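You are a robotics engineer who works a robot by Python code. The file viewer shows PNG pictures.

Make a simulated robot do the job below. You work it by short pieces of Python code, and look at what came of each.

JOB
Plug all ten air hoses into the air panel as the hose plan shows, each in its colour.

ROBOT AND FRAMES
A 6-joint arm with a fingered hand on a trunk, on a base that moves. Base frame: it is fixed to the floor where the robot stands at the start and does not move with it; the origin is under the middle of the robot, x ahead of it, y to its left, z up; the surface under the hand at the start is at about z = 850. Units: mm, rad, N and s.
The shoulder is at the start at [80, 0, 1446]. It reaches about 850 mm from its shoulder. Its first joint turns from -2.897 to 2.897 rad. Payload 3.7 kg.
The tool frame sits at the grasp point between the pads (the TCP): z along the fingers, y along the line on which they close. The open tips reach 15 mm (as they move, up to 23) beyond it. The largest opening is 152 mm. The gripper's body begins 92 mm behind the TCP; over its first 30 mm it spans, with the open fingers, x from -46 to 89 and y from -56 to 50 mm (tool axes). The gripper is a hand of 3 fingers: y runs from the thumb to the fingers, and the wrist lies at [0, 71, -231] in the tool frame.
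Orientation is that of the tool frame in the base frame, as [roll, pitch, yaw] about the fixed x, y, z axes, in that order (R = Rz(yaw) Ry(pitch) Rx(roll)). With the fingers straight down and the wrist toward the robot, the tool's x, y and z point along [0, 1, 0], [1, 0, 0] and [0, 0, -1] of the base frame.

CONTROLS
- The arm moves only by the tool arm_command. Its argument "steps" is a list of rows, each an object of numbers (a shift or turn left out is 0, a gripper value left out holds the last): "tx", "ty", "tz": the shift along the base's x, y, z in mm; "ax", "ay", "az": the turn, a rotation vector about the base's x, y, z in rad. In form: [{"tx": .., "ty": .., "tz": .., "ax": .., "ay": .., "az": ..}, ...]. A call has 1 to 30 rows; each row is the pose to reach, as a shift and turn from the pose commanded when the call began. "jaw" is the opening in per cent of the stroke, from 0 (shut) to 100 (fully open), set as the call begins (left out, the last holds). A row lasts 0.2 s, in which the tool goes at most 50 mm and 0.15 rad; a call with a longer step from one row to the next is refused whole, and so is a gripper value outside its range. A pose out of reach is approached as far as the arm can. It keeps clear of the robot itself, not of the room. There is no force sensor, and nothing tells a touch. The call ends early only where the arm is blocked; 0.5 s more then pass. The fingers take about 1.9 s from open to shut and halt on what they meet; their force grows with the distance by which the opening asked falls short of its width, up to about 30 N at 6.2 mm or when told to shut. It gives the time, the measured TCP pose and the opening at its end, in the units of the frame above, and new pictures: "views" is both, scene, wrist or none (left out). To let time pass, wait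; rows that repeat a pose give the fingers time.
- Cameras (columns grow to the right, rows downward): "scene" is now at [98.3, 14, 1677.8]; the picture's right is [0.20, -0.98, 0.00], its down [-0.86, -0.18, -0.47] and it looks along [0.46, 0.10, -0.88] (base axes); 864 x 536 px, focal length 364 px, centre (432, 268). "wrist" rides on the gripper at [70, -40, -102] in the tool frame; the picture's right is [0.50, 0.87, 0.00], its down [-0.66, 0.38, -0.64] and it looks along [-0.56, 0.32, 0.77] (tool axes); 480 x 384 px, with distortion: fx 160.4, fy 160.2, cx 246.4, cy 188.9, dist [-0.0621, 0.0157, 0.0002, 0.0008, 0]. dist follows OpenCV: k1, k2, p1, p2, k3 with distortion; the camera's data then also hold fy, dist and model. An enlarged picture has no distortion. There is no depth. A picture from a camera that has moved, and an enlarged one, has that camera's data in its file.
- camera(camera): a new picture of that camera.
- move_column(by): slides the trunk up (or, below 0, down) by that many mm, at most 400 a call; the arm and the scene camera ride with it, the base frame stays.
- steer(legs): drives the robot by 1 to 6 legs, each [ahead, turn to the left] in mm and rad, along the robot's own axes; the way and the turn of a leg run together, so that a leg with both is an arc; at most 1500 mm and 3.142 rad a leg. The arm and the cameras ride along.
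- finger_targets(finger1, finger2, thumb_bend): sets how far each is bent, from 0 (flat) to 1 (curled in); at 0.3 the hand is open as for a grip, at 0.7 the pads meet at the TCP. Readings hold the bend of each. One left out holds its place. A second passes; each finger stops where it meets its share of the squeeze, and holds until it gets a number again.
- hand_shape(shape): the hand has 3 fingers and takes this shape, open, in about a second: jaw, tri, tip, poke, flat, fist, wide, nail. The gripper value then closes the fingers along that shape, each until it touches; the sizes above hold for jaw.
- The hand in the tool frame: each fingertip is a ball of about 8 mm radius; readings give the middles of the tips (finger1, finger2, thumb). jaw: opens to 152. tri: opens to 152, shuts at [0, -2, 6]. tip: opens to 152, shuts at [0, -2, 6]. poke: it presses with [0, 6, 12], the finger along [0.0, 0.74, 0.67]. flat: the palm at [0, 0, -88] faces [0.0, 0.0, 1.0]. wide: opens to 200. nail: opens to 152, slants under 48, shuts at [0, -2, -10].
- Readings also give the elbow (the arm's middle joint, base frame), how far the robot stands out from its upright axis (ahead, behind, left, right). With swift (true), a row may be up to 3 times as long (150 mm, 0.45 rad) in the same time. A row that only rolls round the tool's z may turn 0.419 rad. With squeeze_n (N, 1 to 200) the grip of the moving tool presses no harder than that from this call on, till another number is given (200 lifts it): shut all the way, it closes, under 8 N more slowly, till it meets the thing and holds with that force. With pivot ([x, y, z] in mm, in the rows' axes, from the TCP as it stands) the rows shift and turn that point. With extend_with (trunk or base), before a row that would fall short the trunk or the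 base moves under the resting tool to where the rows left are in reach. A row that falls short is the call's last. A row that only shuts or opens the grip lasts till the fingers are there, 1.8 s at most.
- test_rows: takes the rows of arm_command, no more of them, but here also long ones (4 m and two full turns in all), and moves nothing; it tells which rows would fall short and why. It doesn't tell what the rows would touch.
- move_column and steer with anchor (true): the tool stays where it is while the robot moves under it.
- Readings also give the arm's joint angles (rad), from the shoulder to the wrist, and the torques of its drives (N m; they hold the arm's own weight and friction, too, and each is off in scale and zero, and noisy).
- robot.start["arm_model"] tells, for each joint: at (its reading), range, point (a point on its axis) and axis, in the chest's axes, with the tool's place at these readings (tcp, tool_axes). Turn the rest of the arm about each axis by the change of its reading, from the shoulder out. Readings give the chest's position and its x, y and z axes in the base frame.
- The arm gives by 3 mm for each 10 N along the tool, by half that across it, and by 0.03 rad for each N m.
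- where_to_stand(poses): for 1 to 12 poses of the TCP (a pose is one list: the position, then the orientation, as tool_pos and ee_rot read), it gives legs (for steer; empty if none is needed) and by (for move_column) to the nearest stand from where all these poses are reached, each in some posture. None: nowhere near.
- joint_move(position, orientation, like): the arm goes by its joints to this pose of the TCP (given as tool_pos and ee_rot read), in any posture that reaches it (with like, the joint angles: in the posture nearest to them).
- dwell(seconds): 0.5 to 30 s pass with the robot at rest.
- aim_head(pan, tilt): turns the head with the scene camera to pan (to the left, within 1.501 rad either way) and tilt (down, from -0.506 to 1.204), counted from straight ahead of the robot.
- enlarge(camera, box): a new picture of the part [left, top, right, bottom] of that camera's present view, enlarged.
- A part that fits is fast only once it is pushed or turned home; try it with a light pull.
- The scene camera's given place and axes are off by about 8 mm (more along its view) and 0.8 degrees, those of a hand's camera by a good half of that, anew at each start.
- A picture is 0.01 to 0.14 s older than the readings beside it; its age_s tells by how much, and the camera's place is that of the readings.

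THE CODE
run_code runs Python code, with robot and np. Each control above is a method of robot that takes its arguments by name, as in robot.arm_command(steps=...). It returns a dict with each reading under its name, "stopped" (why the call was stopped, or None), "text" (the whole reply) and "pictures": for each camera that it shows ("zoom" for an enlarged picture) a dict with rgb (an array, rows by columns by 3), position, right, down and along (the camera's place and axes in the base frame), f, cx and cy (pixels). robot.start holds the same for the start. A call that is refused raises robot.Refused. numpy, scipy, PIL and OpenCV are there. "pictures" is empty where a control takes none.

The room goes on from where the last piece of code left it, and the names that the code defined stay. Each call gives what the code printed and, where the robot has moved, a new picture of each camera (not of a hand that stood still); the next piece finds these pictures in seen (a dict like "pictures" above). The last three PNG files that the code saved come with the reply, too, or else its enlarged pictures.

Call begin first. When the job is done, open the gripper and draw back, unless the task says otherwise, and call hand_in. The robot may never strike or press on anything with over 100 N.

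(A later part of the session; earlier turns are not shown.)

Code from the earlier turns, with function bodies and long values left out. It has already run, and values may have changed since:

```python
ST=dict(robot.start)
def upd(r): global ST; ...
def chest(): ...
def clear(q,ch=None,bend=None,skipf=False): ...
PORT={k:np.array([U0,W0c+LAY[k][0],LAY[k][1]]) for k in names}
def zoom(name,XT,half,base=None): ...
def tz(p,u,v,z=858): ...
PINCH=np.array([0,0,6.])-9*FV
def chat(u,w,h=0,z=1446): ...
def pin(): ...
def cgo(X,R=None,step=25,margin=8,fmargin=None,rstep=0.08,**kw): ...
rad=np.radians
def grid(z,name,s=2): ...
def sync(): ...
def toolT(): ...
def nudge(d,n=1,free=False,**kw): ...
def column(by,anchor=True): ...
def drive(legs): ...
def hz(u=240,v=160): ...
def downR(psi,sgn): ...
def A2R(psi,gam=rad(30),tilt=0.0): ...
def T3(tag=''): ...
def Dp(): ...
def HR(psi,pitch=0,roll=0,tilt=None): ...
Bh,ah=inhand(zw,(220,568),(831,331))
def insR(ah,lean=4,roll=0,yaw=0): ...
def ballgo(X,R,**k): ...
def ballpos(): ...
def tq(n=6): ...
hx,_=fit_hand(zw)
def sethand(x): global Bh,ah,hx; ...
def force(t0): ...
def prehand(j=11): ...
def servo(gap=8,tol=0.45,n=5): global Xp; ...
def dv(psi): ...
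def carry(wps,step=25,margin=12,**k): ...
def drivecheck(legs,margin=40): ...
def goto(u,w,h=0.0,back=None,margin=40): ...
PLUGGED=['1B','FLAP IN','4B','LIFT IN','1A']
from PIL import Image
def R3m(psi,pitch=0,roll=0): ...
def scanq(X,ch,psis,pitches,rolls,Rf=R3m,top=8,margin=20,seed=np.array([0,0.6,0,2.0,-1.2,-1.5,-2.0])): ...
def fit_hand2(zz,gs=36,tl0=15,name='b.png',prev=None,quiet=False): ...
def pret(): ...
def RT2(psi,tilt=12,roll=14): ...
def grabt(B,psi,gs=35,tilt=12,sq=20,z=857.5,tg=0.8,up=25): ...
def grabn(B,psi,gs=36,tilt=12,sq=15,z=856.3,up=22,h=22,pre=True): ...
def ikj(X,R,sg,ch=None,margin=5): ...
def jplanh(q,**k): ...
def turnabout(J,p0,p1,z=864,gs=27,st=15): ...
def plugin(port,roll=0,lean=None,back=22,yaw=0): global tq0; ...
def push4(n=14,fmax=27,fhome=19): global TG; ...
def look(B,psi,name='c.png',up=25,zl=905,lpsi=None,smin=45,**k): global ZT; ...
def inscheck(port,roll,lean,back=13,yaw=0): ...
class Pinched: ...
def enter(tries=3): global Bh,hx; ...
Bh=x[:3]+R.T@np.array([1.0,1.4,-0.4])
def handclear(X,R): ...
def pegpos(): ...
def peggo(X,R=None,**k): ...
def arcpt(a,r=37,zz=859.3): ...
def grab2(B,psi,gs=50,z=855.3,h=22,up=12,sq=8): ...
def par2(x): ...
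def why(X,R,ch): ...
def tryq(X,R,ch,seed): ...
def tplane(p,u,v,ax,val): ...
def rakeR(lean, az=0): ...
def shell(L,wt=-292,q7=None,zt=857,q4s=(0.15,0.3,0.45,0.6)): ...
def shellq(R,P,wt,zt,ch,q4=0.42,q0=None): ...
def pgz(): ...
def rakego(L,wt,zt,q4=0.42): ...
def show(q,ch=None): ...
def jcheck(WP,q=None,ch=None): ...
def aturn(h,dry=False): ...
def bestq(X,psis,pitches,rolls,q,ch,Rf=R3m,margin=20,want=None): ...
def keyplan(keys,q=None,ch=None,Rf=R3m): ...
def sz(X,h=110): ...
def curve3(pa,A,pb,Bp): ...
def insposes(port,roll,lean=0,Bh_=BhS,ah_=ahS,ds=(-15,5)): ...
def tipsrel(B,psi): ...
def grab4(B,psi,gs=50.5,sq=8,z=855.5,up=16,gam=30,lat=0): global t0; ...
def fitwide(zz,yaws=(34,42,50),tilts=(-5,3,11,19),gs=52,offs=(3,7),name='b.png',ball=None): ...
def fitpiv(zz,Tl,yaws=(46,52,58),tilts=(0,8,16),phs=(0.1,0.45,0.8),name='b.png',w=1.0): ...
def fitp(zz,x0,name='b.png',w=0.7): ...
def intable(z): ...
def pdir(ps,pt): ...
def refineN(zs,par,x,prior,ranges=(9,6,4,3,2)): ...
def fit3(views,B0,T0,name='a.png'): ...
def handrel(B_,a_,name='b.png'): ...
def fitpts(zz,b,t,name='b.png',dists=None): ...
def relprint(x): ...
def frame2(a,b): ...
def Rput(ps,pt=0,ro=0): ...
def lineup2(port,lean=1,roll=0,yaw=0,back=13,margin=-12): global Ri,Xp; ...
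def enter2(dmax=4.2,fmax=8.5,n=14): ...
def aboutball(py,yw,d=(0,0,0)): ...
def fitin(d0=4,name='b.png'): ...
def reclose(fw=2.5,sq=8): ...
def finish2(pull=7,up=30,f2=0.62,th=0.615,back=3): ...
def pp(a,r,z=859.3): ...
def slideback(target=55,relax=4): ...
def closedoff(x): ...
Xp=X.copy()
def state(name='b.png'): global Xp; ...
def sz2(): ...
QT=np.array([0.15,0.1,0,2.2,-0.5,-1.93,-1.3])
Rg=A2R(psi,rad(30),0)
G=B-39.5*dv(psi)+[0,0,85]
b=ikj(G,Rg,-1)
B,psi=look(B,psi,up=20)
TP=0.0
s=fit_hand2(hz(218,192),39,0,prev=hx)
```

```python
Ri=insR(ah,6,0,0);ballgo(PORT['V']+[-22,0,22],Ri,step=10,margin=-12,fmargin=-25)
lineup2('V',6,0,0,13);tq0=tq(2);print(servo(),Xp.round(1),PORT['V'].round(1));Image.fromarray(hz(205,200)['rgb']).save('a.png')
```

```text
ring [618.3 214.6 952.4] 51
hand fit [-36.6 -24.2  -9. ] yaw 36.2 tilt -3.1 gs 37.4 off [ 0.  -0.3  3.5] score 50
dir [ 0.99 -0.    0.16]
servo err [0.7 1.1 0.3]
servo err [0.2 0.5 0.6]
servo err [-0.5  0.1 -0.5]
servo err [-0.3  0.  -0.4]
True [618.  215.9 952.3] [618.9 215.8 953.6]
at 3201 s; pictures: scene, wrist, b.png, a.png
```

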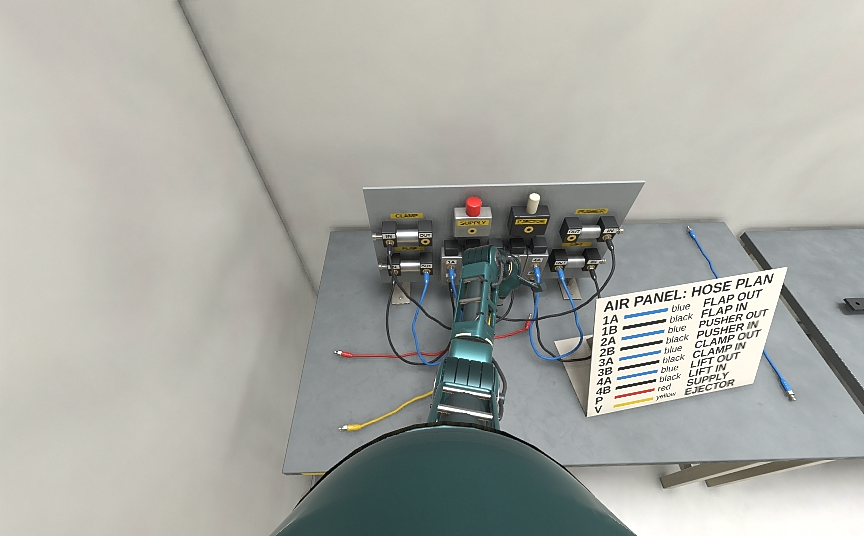

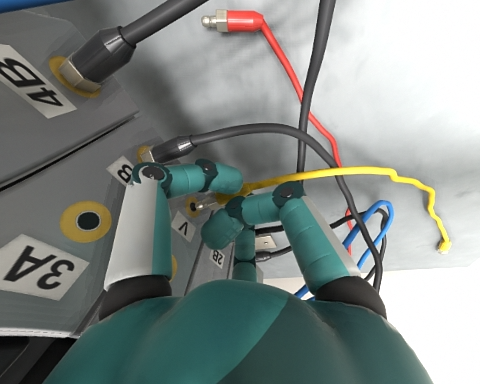

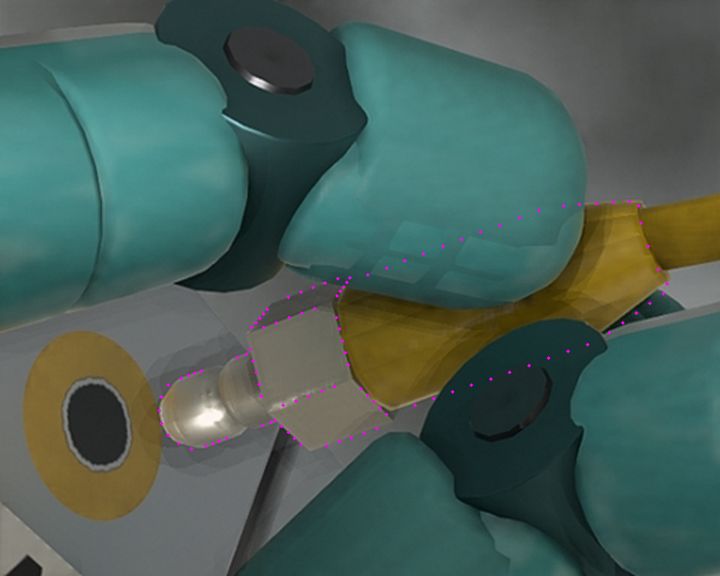

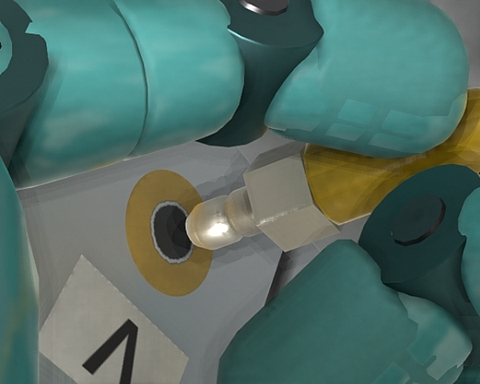

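```python
def seat(fmax=5.5,dmin=1.6,n=10):
    for i in range(n):
        nudge([1.5,0,0])
        if (ballpos()-Xp)[0]>-2:
            r=state();F=force(tq0)
            if np.linalg.norm(F)>fmax or (r is not None and r[0][0]>dmin): return r
def level(n=6,tol=0.045,dmin=0.6):
    for i in range(n):
        a=toolT()[1]@ah
        if abs(a[2])<tol and abs(a[1])<tol: return True
        F=force(tq0);L=np.linalg.norm(Bh-PINCH)
        nudge([0.4 if F[0]<5 else 0,np.clip(L*a[1]*0.7,-1.2,1.2),np.clip(L*(a[2]-0.01),-1.6,1.6)]);r=state()
        if r is not None and (r[0][0]<dmin or np.hypot(*r[0][1:])>1.6): print('ball off');return False
r=seat();print('--');print(level())
```

```text
depth ([-2.1, -0.9, 0.3], 50) cmd [-2.  -0.6  2. ] dir [ 0.98 -0.02  0.21] s 54 F [ 3. -1. -1.] D 23.8
depth ([-2.0, -0.9, 0.4], 51) cmd [-1.  -0.6  2.8] dir [ 0.97 -0.02  0.23] s 52 F [5. 1. 0.] D 23.8
depth ([-1.9, -0.9, 0.4], 49) cmd [ 0.6 -0.6  2.8] dir [ 0.97 -0.02  0.22] s 47 F [6. 2. 0.] D 23.8
--
depth ([-1.6, -0.9, 0.6], 47) cmd [ 0.9 -0.9  3.3] dir [ 0.98 -0.02  0.2 ] s 52 F [5. 1. 2.] D 23.3
ball off
False
at 3205 s; pictures: scene, wrist, b.png
```

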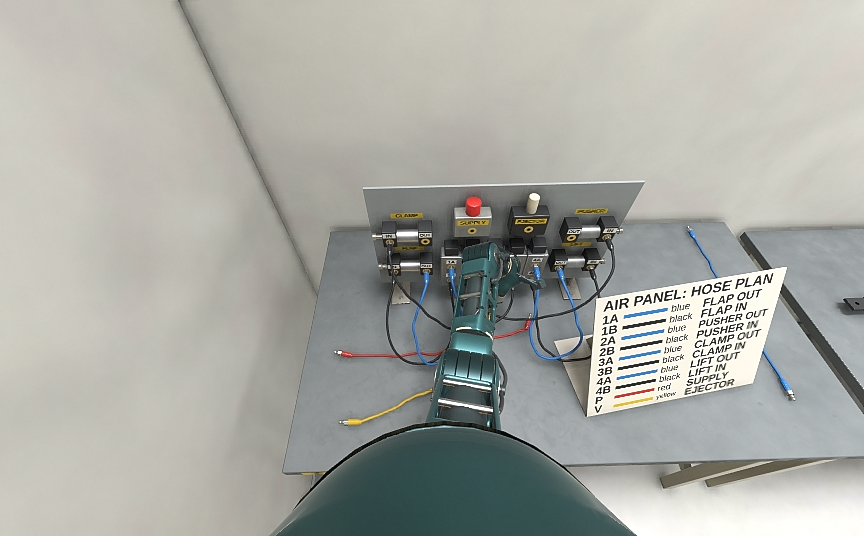

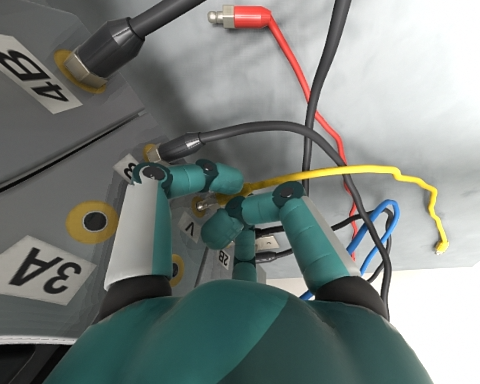

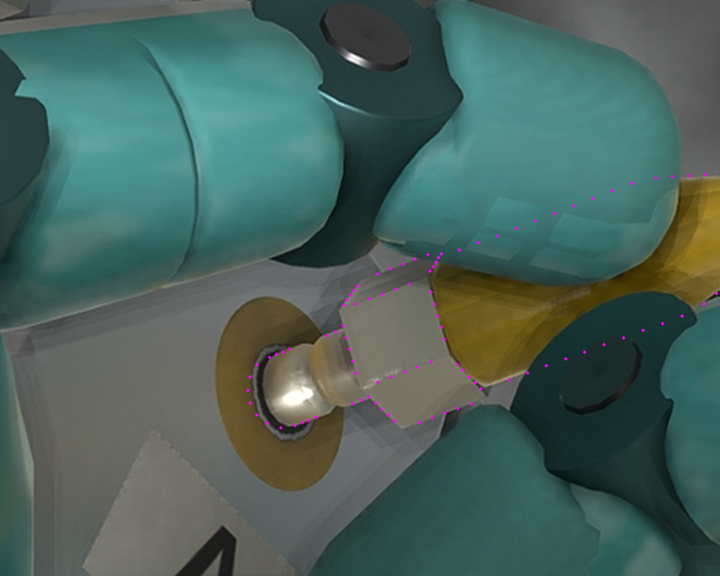

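```python
nudge([-1.5,1.0,-0.6]);r=state()
for i in range(3):
    c=-0.8*r[0][1:] if r is not None else [0,0]
    nudge([1.2,c[0],c[1]]);r=state()
    if r is not None and r[0][0]>1.2 or force(tq0)[0]>7: break
```

```text
depth ([-1.4, -1.1, 1.0], 45) cmd [-0.6 -0.8  1.5] dir [ 0.98 -0.05  0.18] s 50 F [ 5.  0. -1.] D 23.3
depth ([-1.4, -1.1, 0.9], 45) cmd [ 0.4 -0.1  1. ] dir [ 0.98 -0.05  0.18] s 50 F [ 4.  1. -1.] D 23.3
depth ([-1.2, -1.0, 0.8], 46) cmd [1.2 0.9 1.3] dir [ 0.98 -0.05  0.21] s 51 F [7. 1. 0.] D 23.3
depth ([-1.1, -0.9, 0.7], 43) cmd [2.1 1.4 1.4] dir [ 0.97 -0.06  0.23] s 51 F [6. 3. 1.] D 23.3
at 3208 s; pictures: scene, wrist, b.png
```

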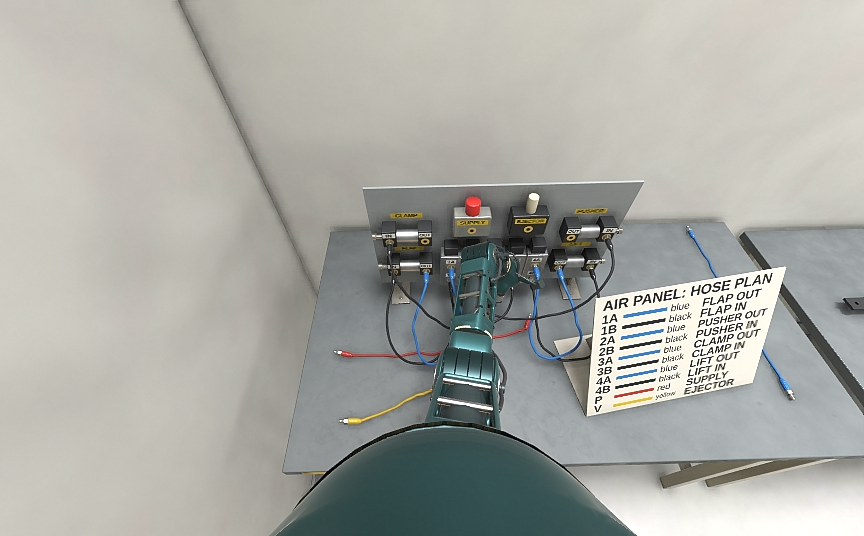

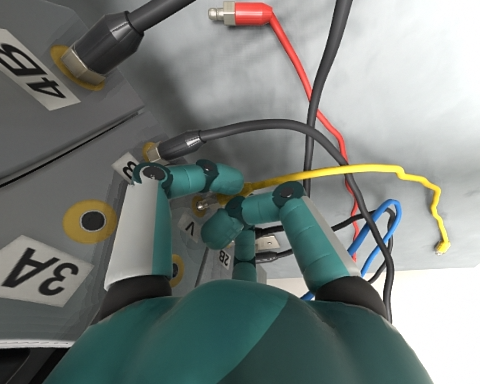

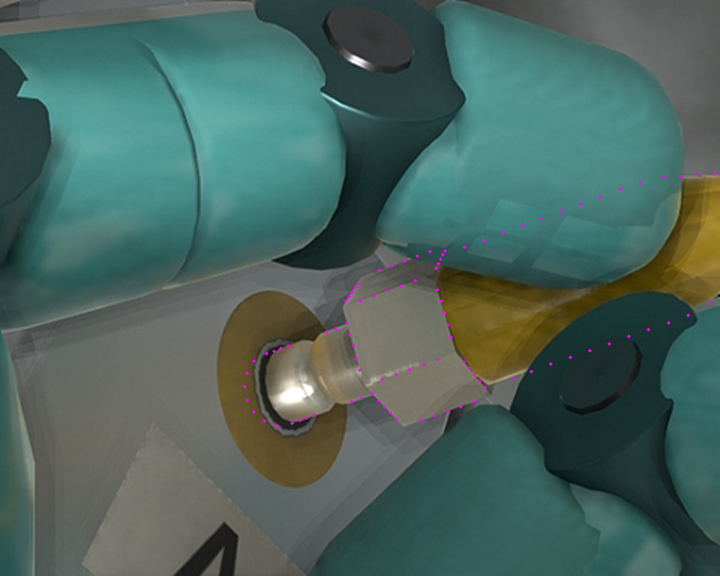

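```python
x,X,xi,gs,off=fitin(0.5,'a.png')
for i in range(4):
    nudge([0.2,np.clip(38*xi[1]*0.6,-1,1),1.7]);x,X,xi,gs,off=fitin(max(0.5,xi[0]),'b.png');print(force(tq0).round(0))
    if xi[2]<0.05: break
```

```text
in [ 0.01 -0.07  0.27  0.86] score 48 gs 37.2 lat 1.8 z 5.8 off(world) [ 1.7  1.6 -5.6] ring [3.2 2.3 0.7] D 23.3
in [ 0.03 -0.07  0.27  0.86] score 50 gs 37.2 lat 1.8 z 5.6 off(world) [ 1.6  1.6 -5.5] ring [3.3 1.2 2.4] D 23.3
[8. 2. 1.]
in [ 0.53 -0.09  0.25  0.87] score 43 gs 37.3 lat 3.0 z 6.9 off(world) [ 1.9  2.7 -6.7] ring [3.6 0.8 2.4] D 23.3
[8. 0. 3.]
in [ 1.23 -0.09  0.2   0.85] score 38 gs 37.6 lat 3.6 z 7.6 off(world) [ 1.8  3.3 -7.4] ring [3.6 0.3 1.5] D 23.3
[8. 0. 3.]
in [ 1.4  -0.06  0.15  0.86] score 38 gs 37.7 lat 3.2 z 7.1 off(world) [ 1.2  3.  -7. ] ring [3.6 0.  1.9] D 23.3
[ 7. -0.  2.]
at 3210 s; pictures: scene, wrist, a.png, b.png
```

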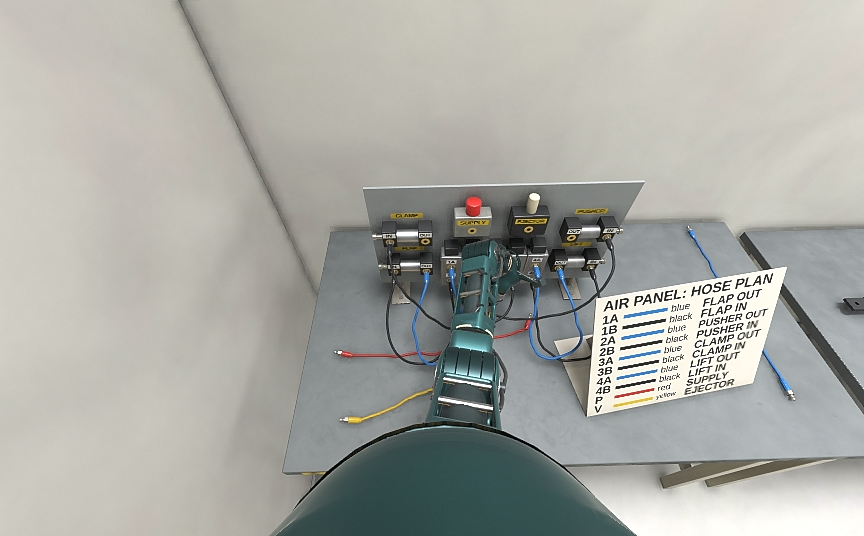

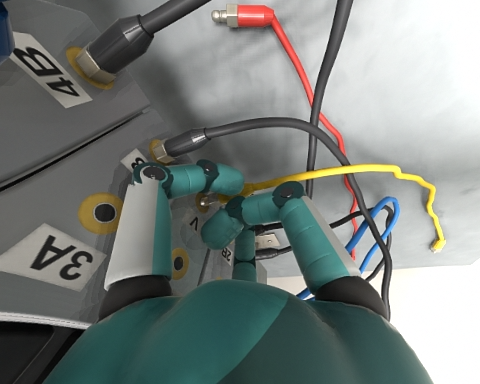

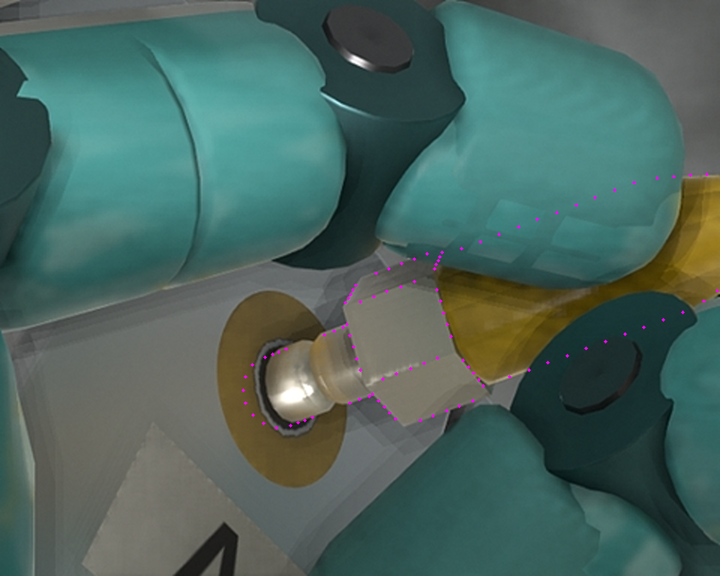

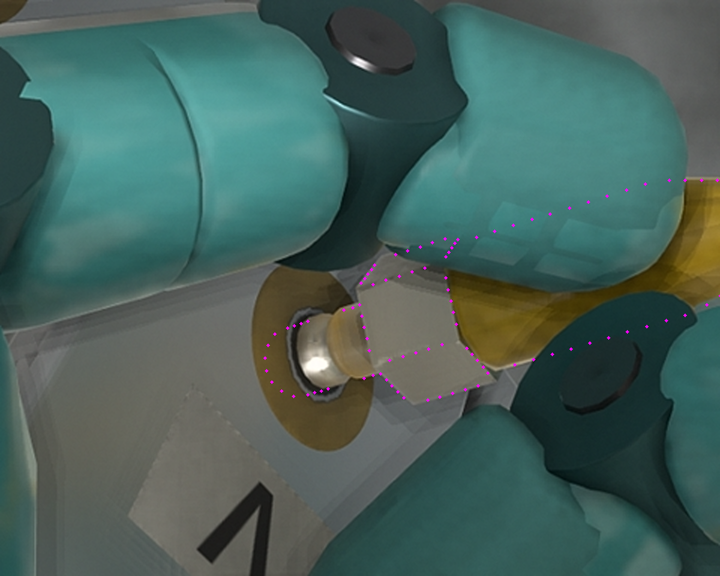

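```python
for i in range(3):
    nudge([0.1,np.clip(38*xi[1]*0.5,-1,1),1.6]);x,X,xi,gs,off=fitin(max(0.5,xi[0]),'b.png');print(force(tq0).round(0))
    if xi[2]<0.06 or xi[0]>3.5: break
r=state('a.png')
```

```text
in [ 2.67 -0.03  0.11  1.85] score 34 gs 38.3 lat 3.6 z 7.8 off(world) [ 1.   3.3 -7.7] ring [3.  0.5 1.5] D 23.3
[ 7. -2. -0.]
in [ 3.29 -0.02  0.08  0.85] score 32 gs 38.4 lat 3.4 z 7.5 off(world) [ 0.7  3.1 -7.4] ring [2.4 0.1 2.2] D 23.3
[ 5. -1.  4.]
in [3.44 0.   0.01 0.86] score 29 gs 38.8 lat 3.0 z 6.6 off(world) [ 0.   2.8 -6.7] ring [2.2 0.2 1.7] D 23.3
[ 5. -1.  3.]
depth ([1.0, -4.6, 11.4], 28) cmd [ 3.2 -4.4 13. ] dir [ 0.97 -0.06  0.23] s 12 F [ 5. -1.  3.] D 23.3
at 3212 s; pictures: scene, wrist, b.png, a.png
```

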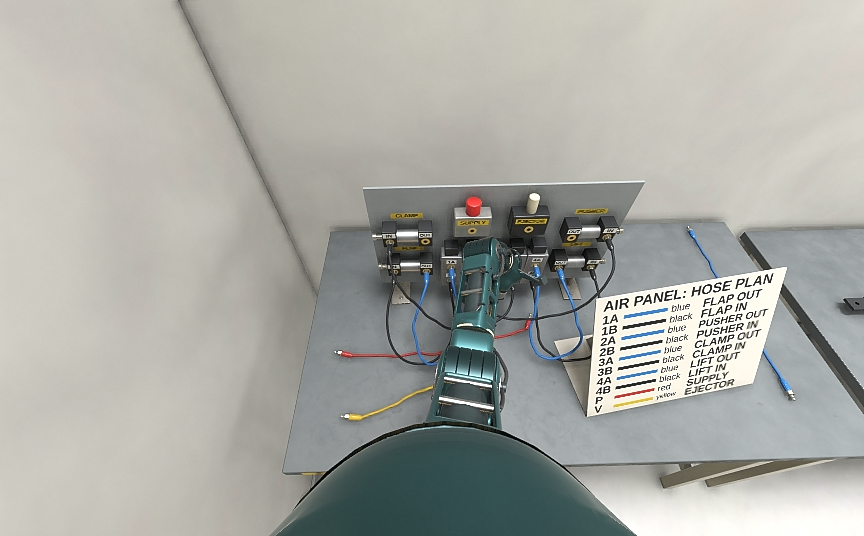

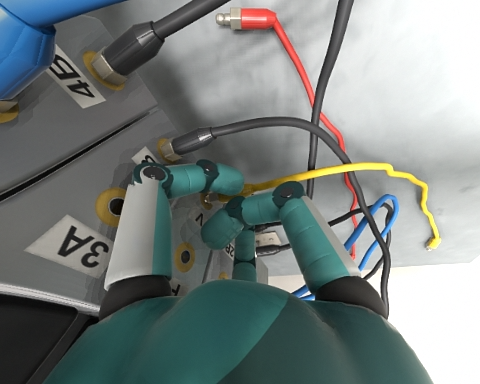

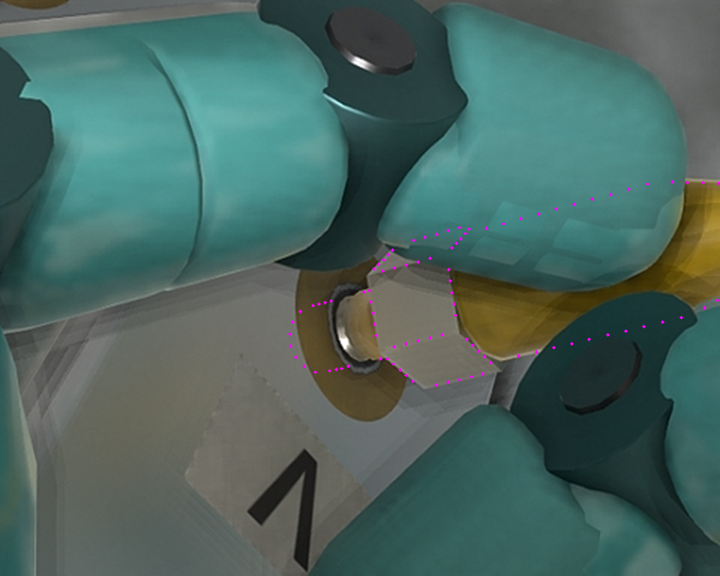

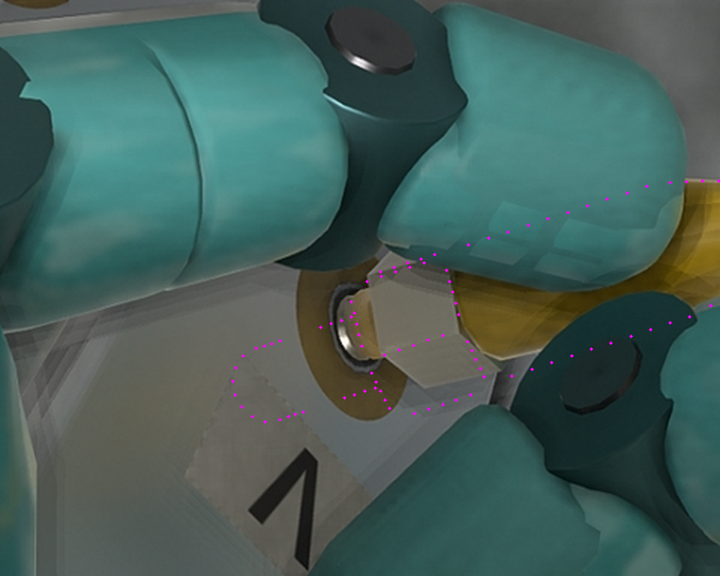

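```python
sethand(x);nudge([1.5,0,-0.5]);x,X,xi,gs,off=fitin(4,'a.png');sethand(x);print(force(tq0).round(0))
def slideback(target=55,relax=4,zt=5.5):
    nudge([-relax,0,0],2);upd(robot.arm_command(steps=[{'tz':0.01}]*5,squeeze_n=1.5))
    x,X,xi,gs,off=fitin(4,'a.png');sethand(x)
    for i in range(12):
        st=min(2.8,max(1.0,target-gs+0.3));dz=float(np.clip(0.4*(off[2]+zt),-0.8,0.3))
        nudge([-st,0,dz]);x,X,xi,gs,off=fitin(xi[0],'b.png');sethand(x)
        if xi[0]<2: print('plug comes out');return False
        if off[2]<-9.5: print('tips ride up');return False
        if gs>target-1: break
    print(force(tq0).round(0),ST['fingertips']);return True
print(slideback())
```

```text
in [ 3.25  0.01 -0.01  0.85] score 29 gs 38.4 lat 2.5 z 5.9 off(world) [-0.1  2.3 -6. ] ring [3.4 0.1 1.4] D 23.3
[7. 0. 1.]
in [3.67 0.01 0.   0.86] score 31 gs 38.9 lat 2.7 z 7.4 off(world) [ 0.   2.4 -7.5] ring [-0.3  0.6  0.1] D 24.0
in [3.17 0.04 0.03 0.88] score 32 gs 38.6 lat 2.7 z 7.5 off(world) [ 0.1  2.1 -7.6] ring [-1.9  1.2  0.4] D 24.3
in [3.5  0.01 0.07 0.8 ] score 36 gs 42.2 lat 2.3 z 8.4 off(world) [ 0.6  1.9 -8.4] ring [-1.4  0.7 -0.1] D 25.8
in [3.41 0.01 0.07 1.83] score 40 gs 45.0 lat 2.5 z 7.6 off(world) [ 0.5  2.5 -7.5] ring [-1.6  0.3  0. ] D 23.3
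in [3.3  0.02 0.08 1.84] score 41 gs 49.0 lat 2.0 z 8.0 off(world) [ 0.6  1.6 -7.9] ring [-0.8  0.1  0.9] D 22.9
in [3.29 0.01 0.08 2.89] score 42 gs 51.1 lat 2.2 z 8.4 off(world) [ 0.7  1.5 -8.3] ring [-1.6 -0.2  0.1] D 21.0
in [3.31 0.   0.08 2.88] score 46 gs 53.1 lat 1.4 z 7.2 off(world) [ 0.6  0.9 -7.2] ring [-2.5 -1.3  0.7] D 21.0
in [ 3.58 -0.    0.11  2.88] score 47 gs 55.8 lat 2.0 z 7.8 off(world) [ 0.9  1.4 -7.8] ring [-2.1 -1.1  1.1] D 21.0
[-1.  0. -0.] [[-19.0, -11.3, -46.7], [-12.3, 7.2, -10.1], [-0.4, -10.0, -11.7]]
True
at 3219 s; pictures: scene, wrist, a.png, b.png
```

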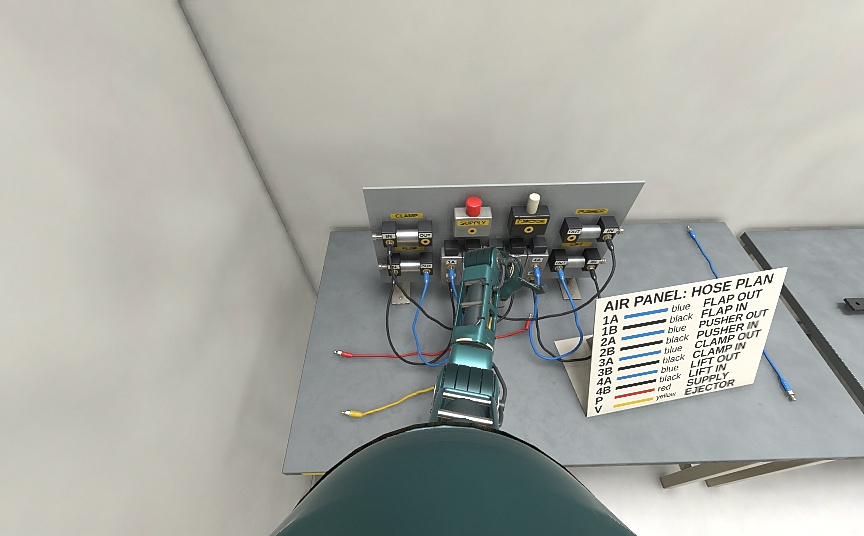

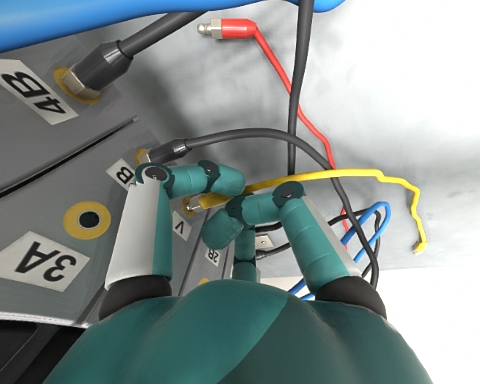

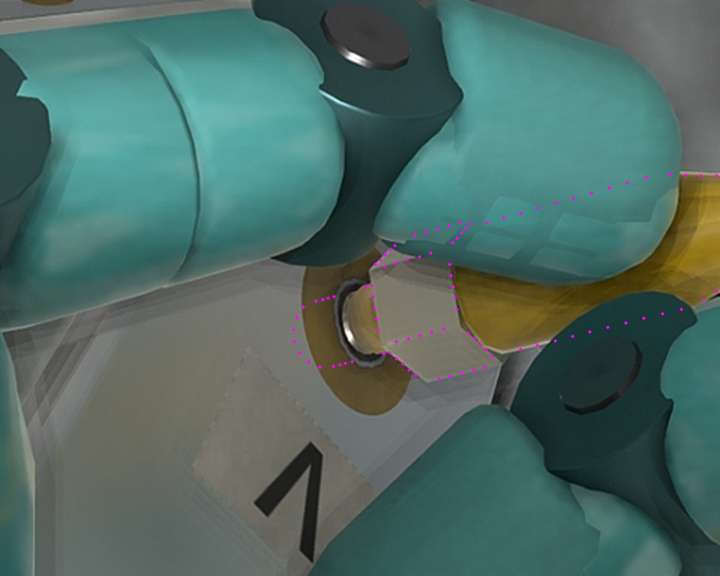

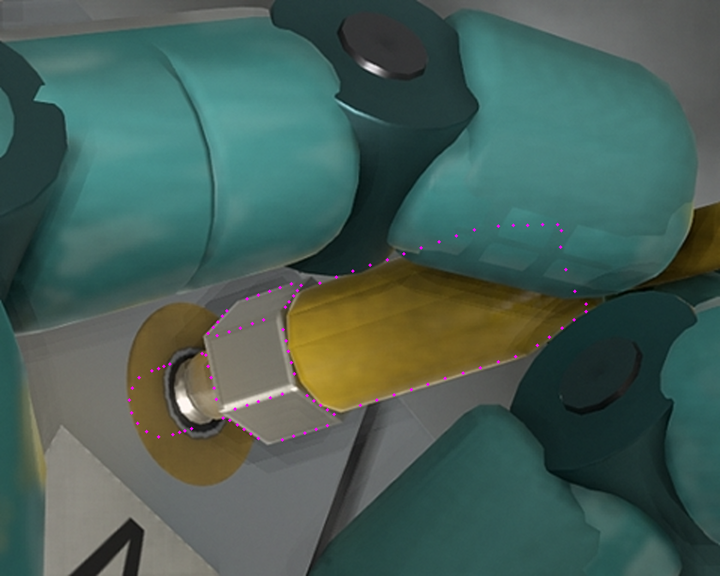

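```python
reclose(fw=2.5,sq=8)
x,X,xi,gs,off=fitin(3.5,'a.png');print(force(tq0).round(0))
def level2(n=6,tol=0.04,fw=0.4):
    global Xp
    x,X,xi,gs,off=fitin(3.5,'b.png')
    for i in range(n):
        if abs(xi[2])<tol and abs(xi[1])<tol: break
        F=force(tq0)
        nudge([fw if F[0]<5 else 0,np.clip(gs*xi[1]*0.6,-1,1),np.clip(gs*(xi[2]-0.01)*0.8,-1.7,1.7)]);x,X,xi,gs,off=fitin(max(0.5,xi[0]),'b.png');print(force(tq0).round(0))
        if xi[0]<0: break
    sethand(x);return x,X,xi
x,X,xi=level2()
```

```text
16.6 3220.2 0.1 [0.84, 0.72, 0.64] [[-8.0, -3.7, -18.7], [-9.3, 5.4, -7.4], [-0.1, -8.4, -6.5]]
16.6 3222.8 28.2 [0.99, 0.73, 0.64] [[-18.6, -10.4, -44.9], [-9.3, 5.4, -7.4], [-0.1, -8.4, -6.5]]
in [1.77 0.03 0.18 3.  ] score 44 gs 53.4 lat 1.0 z 9.2 off(world) [ 1.6  1.6 -9. ] ring [-0.8 -0.2 -0.6] D 16.6
[ 2. -1. -2.]
in [1.75 0.03 0.18 3.  ] score 46 gs 53.4 lat 1.0 z 9.1 off(world) [ 1.6  1.5 -9. ] ring [-0.8 -0.2 -0.6] D 16.6
in [1.7  0.02 0.18 3.  ] score 46 gs 53.2 lat 1.0 z 9.4 off(world) [ 1.6  1.5 -9.3] ring [-0.5  0.3  0.4] D 16.6
[ 4.  1. -1.]
in [1.23 0.02 0.14 3.01] score 41 gs 53.3 lat 0.6 z 8.6 off(world) [ 1.2  1.  -8.6] ring [0.3 0.6 1.1] D 16.6
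[3. 1. 0.]
in [ 1.65 -0.    0.11  3.01] score 37 gs 53.7 lat 1.3 z 9.5 off(world) [ 1.1  1.9 -9.4] ring [0.8 0.6 0.4] D 16.6
[ 3.  1. -1.]
in [ 1.85 -0.02  0.12  2.91] score 38 gs 53.9 lat 1.8 z 10.1 off(world) [  1.3   2.4 -10.1] ring [1.3 0.4 2. ] D 16.6
[ 2. -0.  0.]
in [ 2.01 -0.01  0.07  3.96] score 35 gs 54.3 lat 1.9 z 10.0 off(world) [ 0.7  2.4 -9.9] ring [1.7 0.1 1.1] D 16.6
[ 3. -0.  0.]
in [ 3.07 -0.03  0.06  3.96] score 35 gs 55.0 lat 3.2 z 11.1 off(world) [  0.8   3.8 -11.1] ring [1.8 0.2 1.4] D 16.6
[ 4.  1. -0.]
at 3226 s; pictures: scene, wrist, a.png, b.png
```

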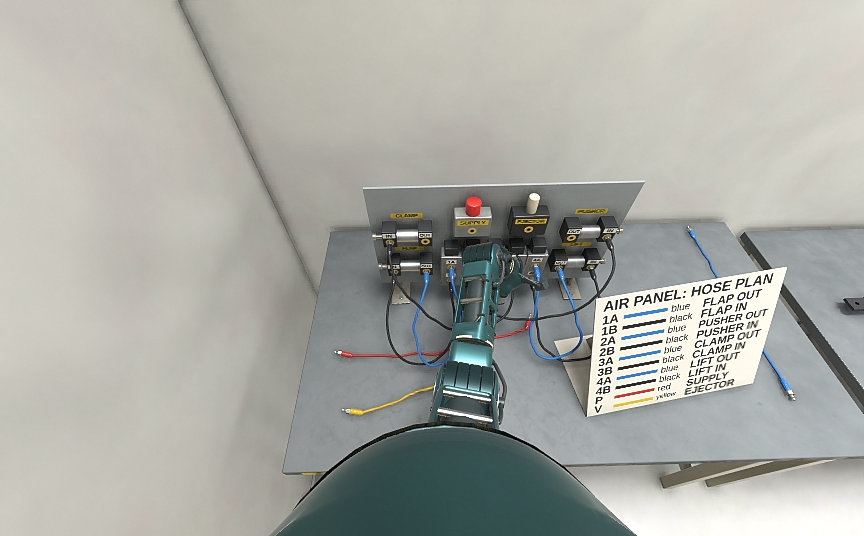

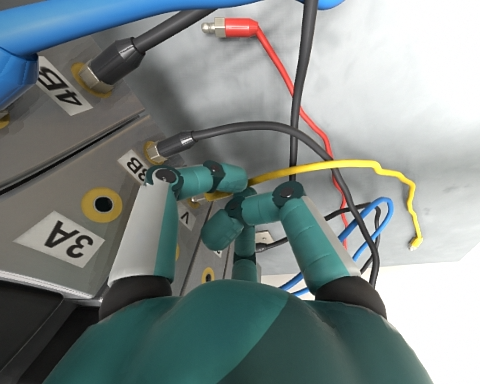

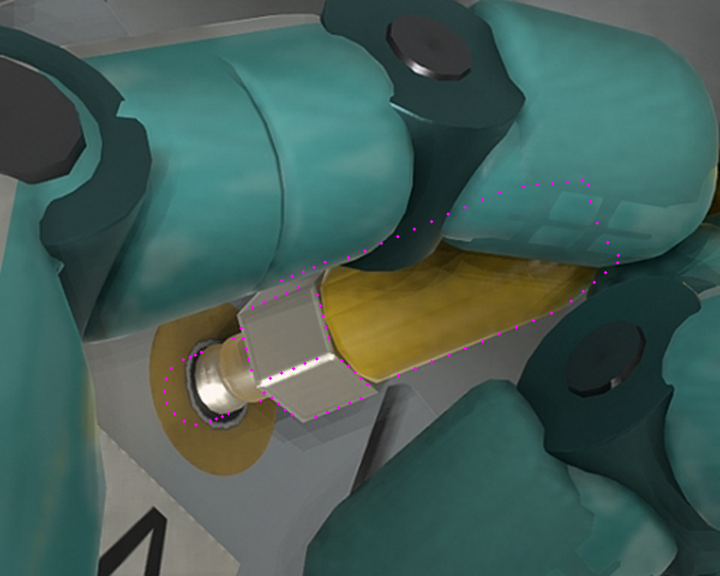

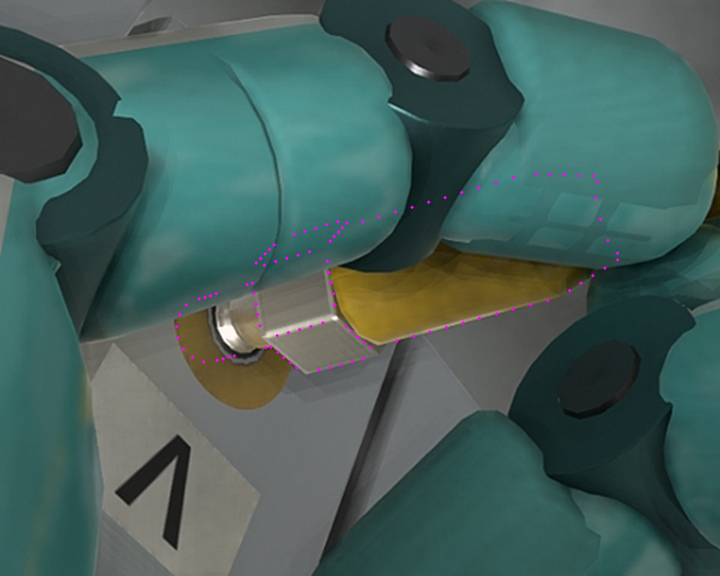

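```python
a_=toolT()[1].T@np.array([1,0.0,0.02]);a_/=np.linalg.norm(a_);x[3]=np.arctan2(-a_[1],-a_[0]);x[4]=np.arcsin(a_[2]);sethand(x)
ok=push4(n=11,fmax=25,fhome=18)
```

```text
7:[3.9, 0.4, 0.3]/30 F5 D16.6
9:[5.3, -0.1, -0.3]/29 F7 D16.6
11:[5.9, -0.6, 0.0]/27 F10 D16.6
13:[7.0, -0.1, -0.6]/26 F12 D16.6
15:[7.4, -0.2, 0.0]/24 F12 D17.8
17:[7.9, -0.1, 1.1]/24 F17 D17.8
19:[12.8, 0.4, 0.3]/14 F13 D17.8
21:[12.7, 0.3, 0.5]/15 F13 D17.8
23:[21.3, 1.9, 3.7]/11 F17 D17.8
NOT home [-0.   0.5]
at 3232 s; pictures: scene, wrist, a.png
```

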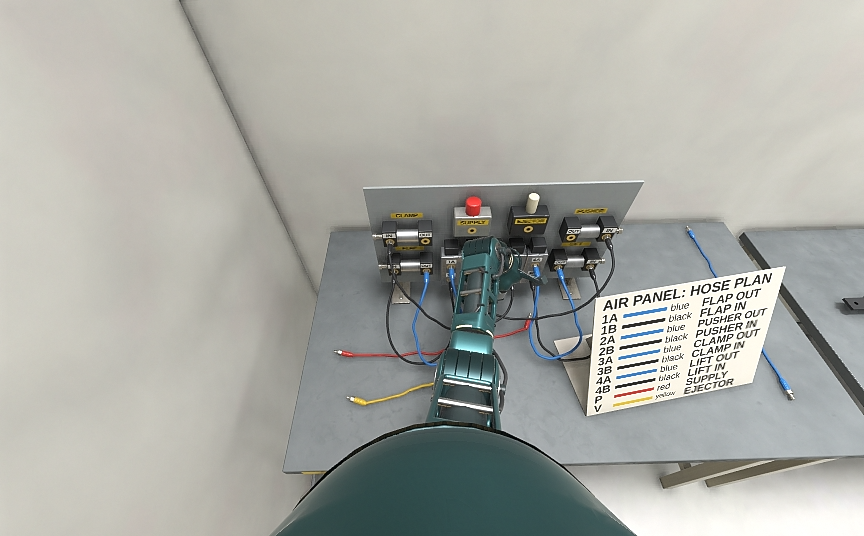

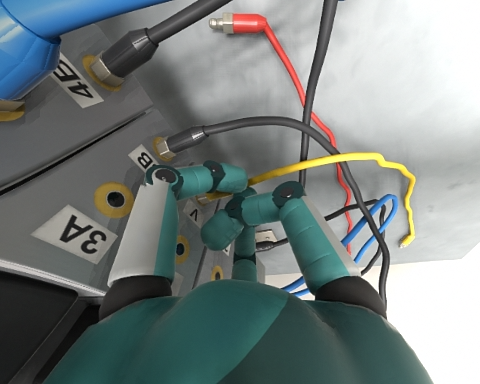

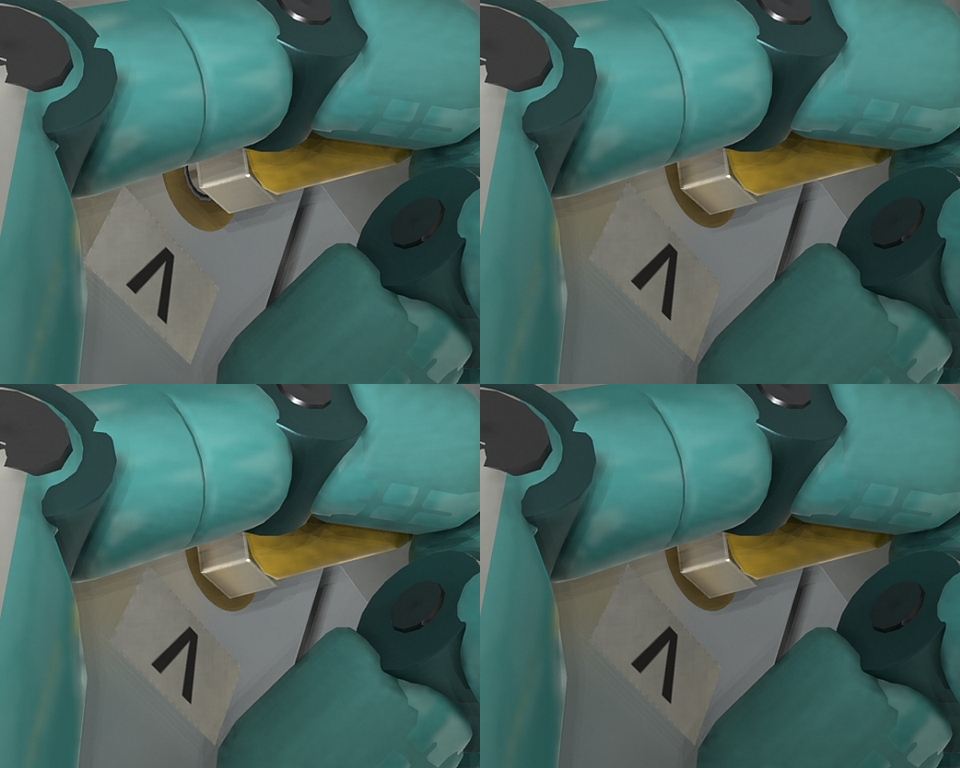

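```python
finish2(pull=9)
```

```text
neutral (array([11.5,  0.6,  0.4]), 16) [ 3. -0. -1.]
pull 7.5 (array([10. ,  0.6,  0.6]), 16) [-6. -1.  1.] 17.2
24.3 [ 1. -1. -3.]
at 3239 s; pictures: scene, wrist, a.png
```

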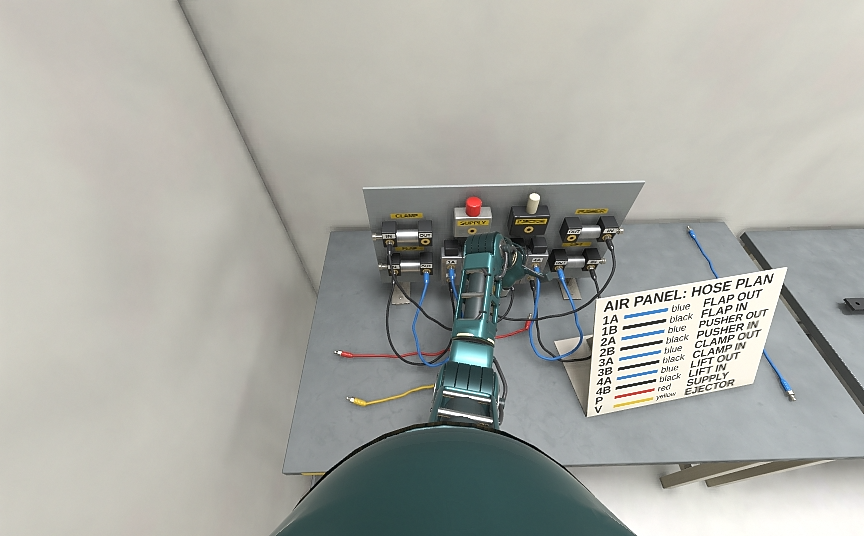

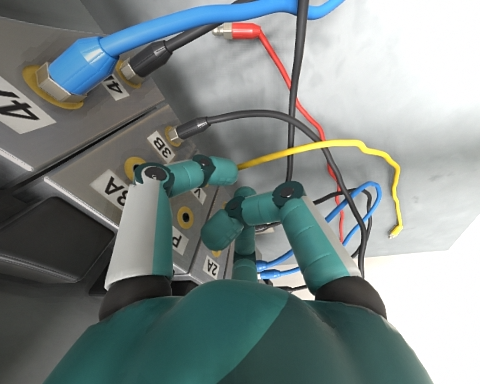

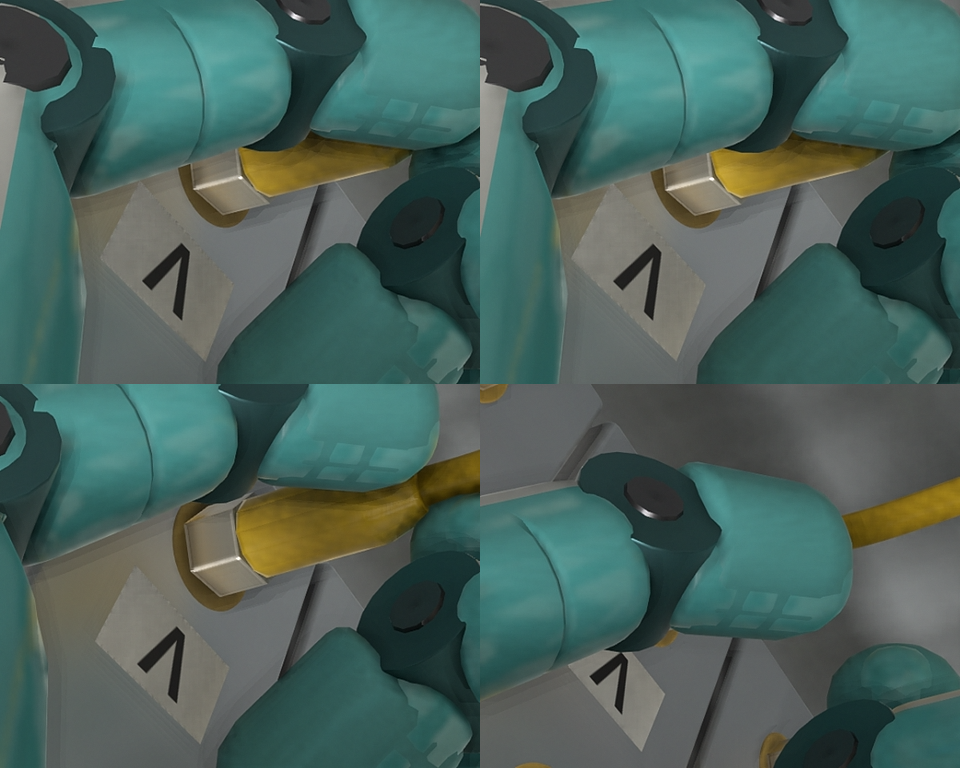

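```python
PLUGGED.append('V')
cgo(pin()[0]+[-45,0,70],HR(0,14,0),margin=-12,fmargin=-25);print(np.round(ST['joint angles'],2))
HB=[([400,-60,850],[619,490,1030])]
jplanh(np.array([0.15,0.2,0,2.25,-0.5,-1.9,-1.5]))
z=zoom('scene',[450,330,900],190);ZS=z;grid(z,'a.png',1)
drivecheck([[-165,0]]);drive([[-165,0]])
jplanh(np.array([0.0,0.55,0,2.25,-0.5,-1.9,-1.5]))
goto(-200,-230,0,back=False);column(1410-chest()[0][2],anchor=False)
upd(robot.aim_head(pan=-0.45,tilt=0.9))
```

```text
[ 0.23  0.37  0.    1.75 -0.44 -1.39 -2.34]
rob [-183.16 -215.87    0.03]
at 3260 s; pictures: scene, wrist, a.png
```

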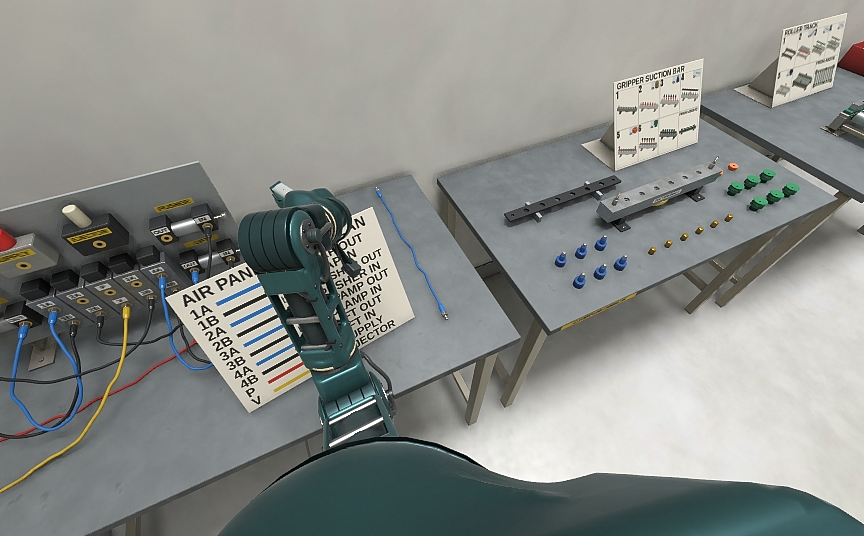

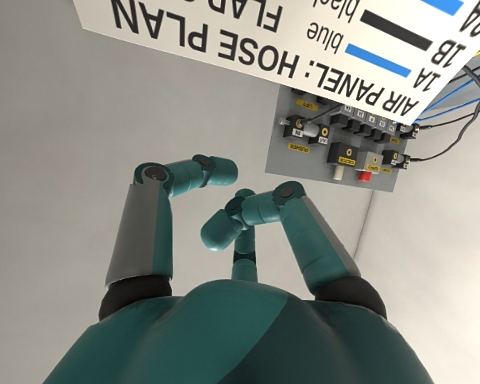

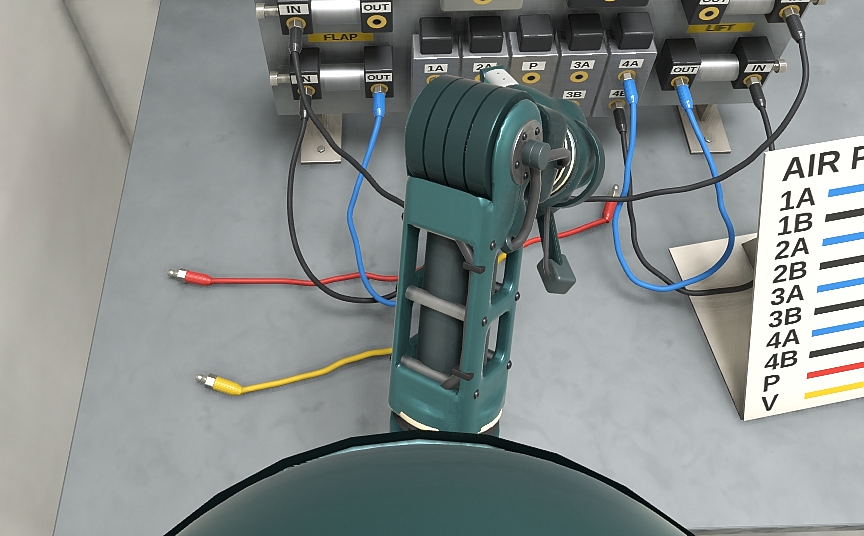

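```python
print(clear(np.array(ST['joint angles'])),pin()[0].round(),tz(ZS,202,379,857).round(),tz(ZS,242,390,857).round())
B,psi=np.array([324,-463,856.6]),rad(179)
z=zoom('scene',B+[25,0,0],40);B,psi,s=B,psi,0;grid(z,'a.png',1);ZS=z
upd(robot.hand_shape(shape='nail'));upd(robot.arm_command(steps=[{}]*3,jaw=22,squeeze_n=200))
Rg=downR(psi,1);G=B-27*dv(psi)+Rg@(PINCH-np.array([0,-4.5,-10]))
for dz in (70,0): b=ikj(G+[0,0,dz],Rg,-1);print(b,clear(b[1],skipf=True),clear(b[1]))
```

```text
(120.2, 'sign', 33) [ 420. -221. 1238.] [354. 571. 857.] [342. 529. 857.]
(0.57, array([ 0.402,  0.612,  0.   ,  1.076, -0.654, -1.44 , -1.918])) (66.1, 'sign', 40) (32.8, 'sign', 21)
(np.float64(0.44), array([ 0.402,  0.671,  0.   ,  0.693, -0.708, -1.188, -1.707])) (39.5, 'sign', 40) (-1.7, 'table', 18)
at 3264 s; pictures: scene, wrist, a.png
```

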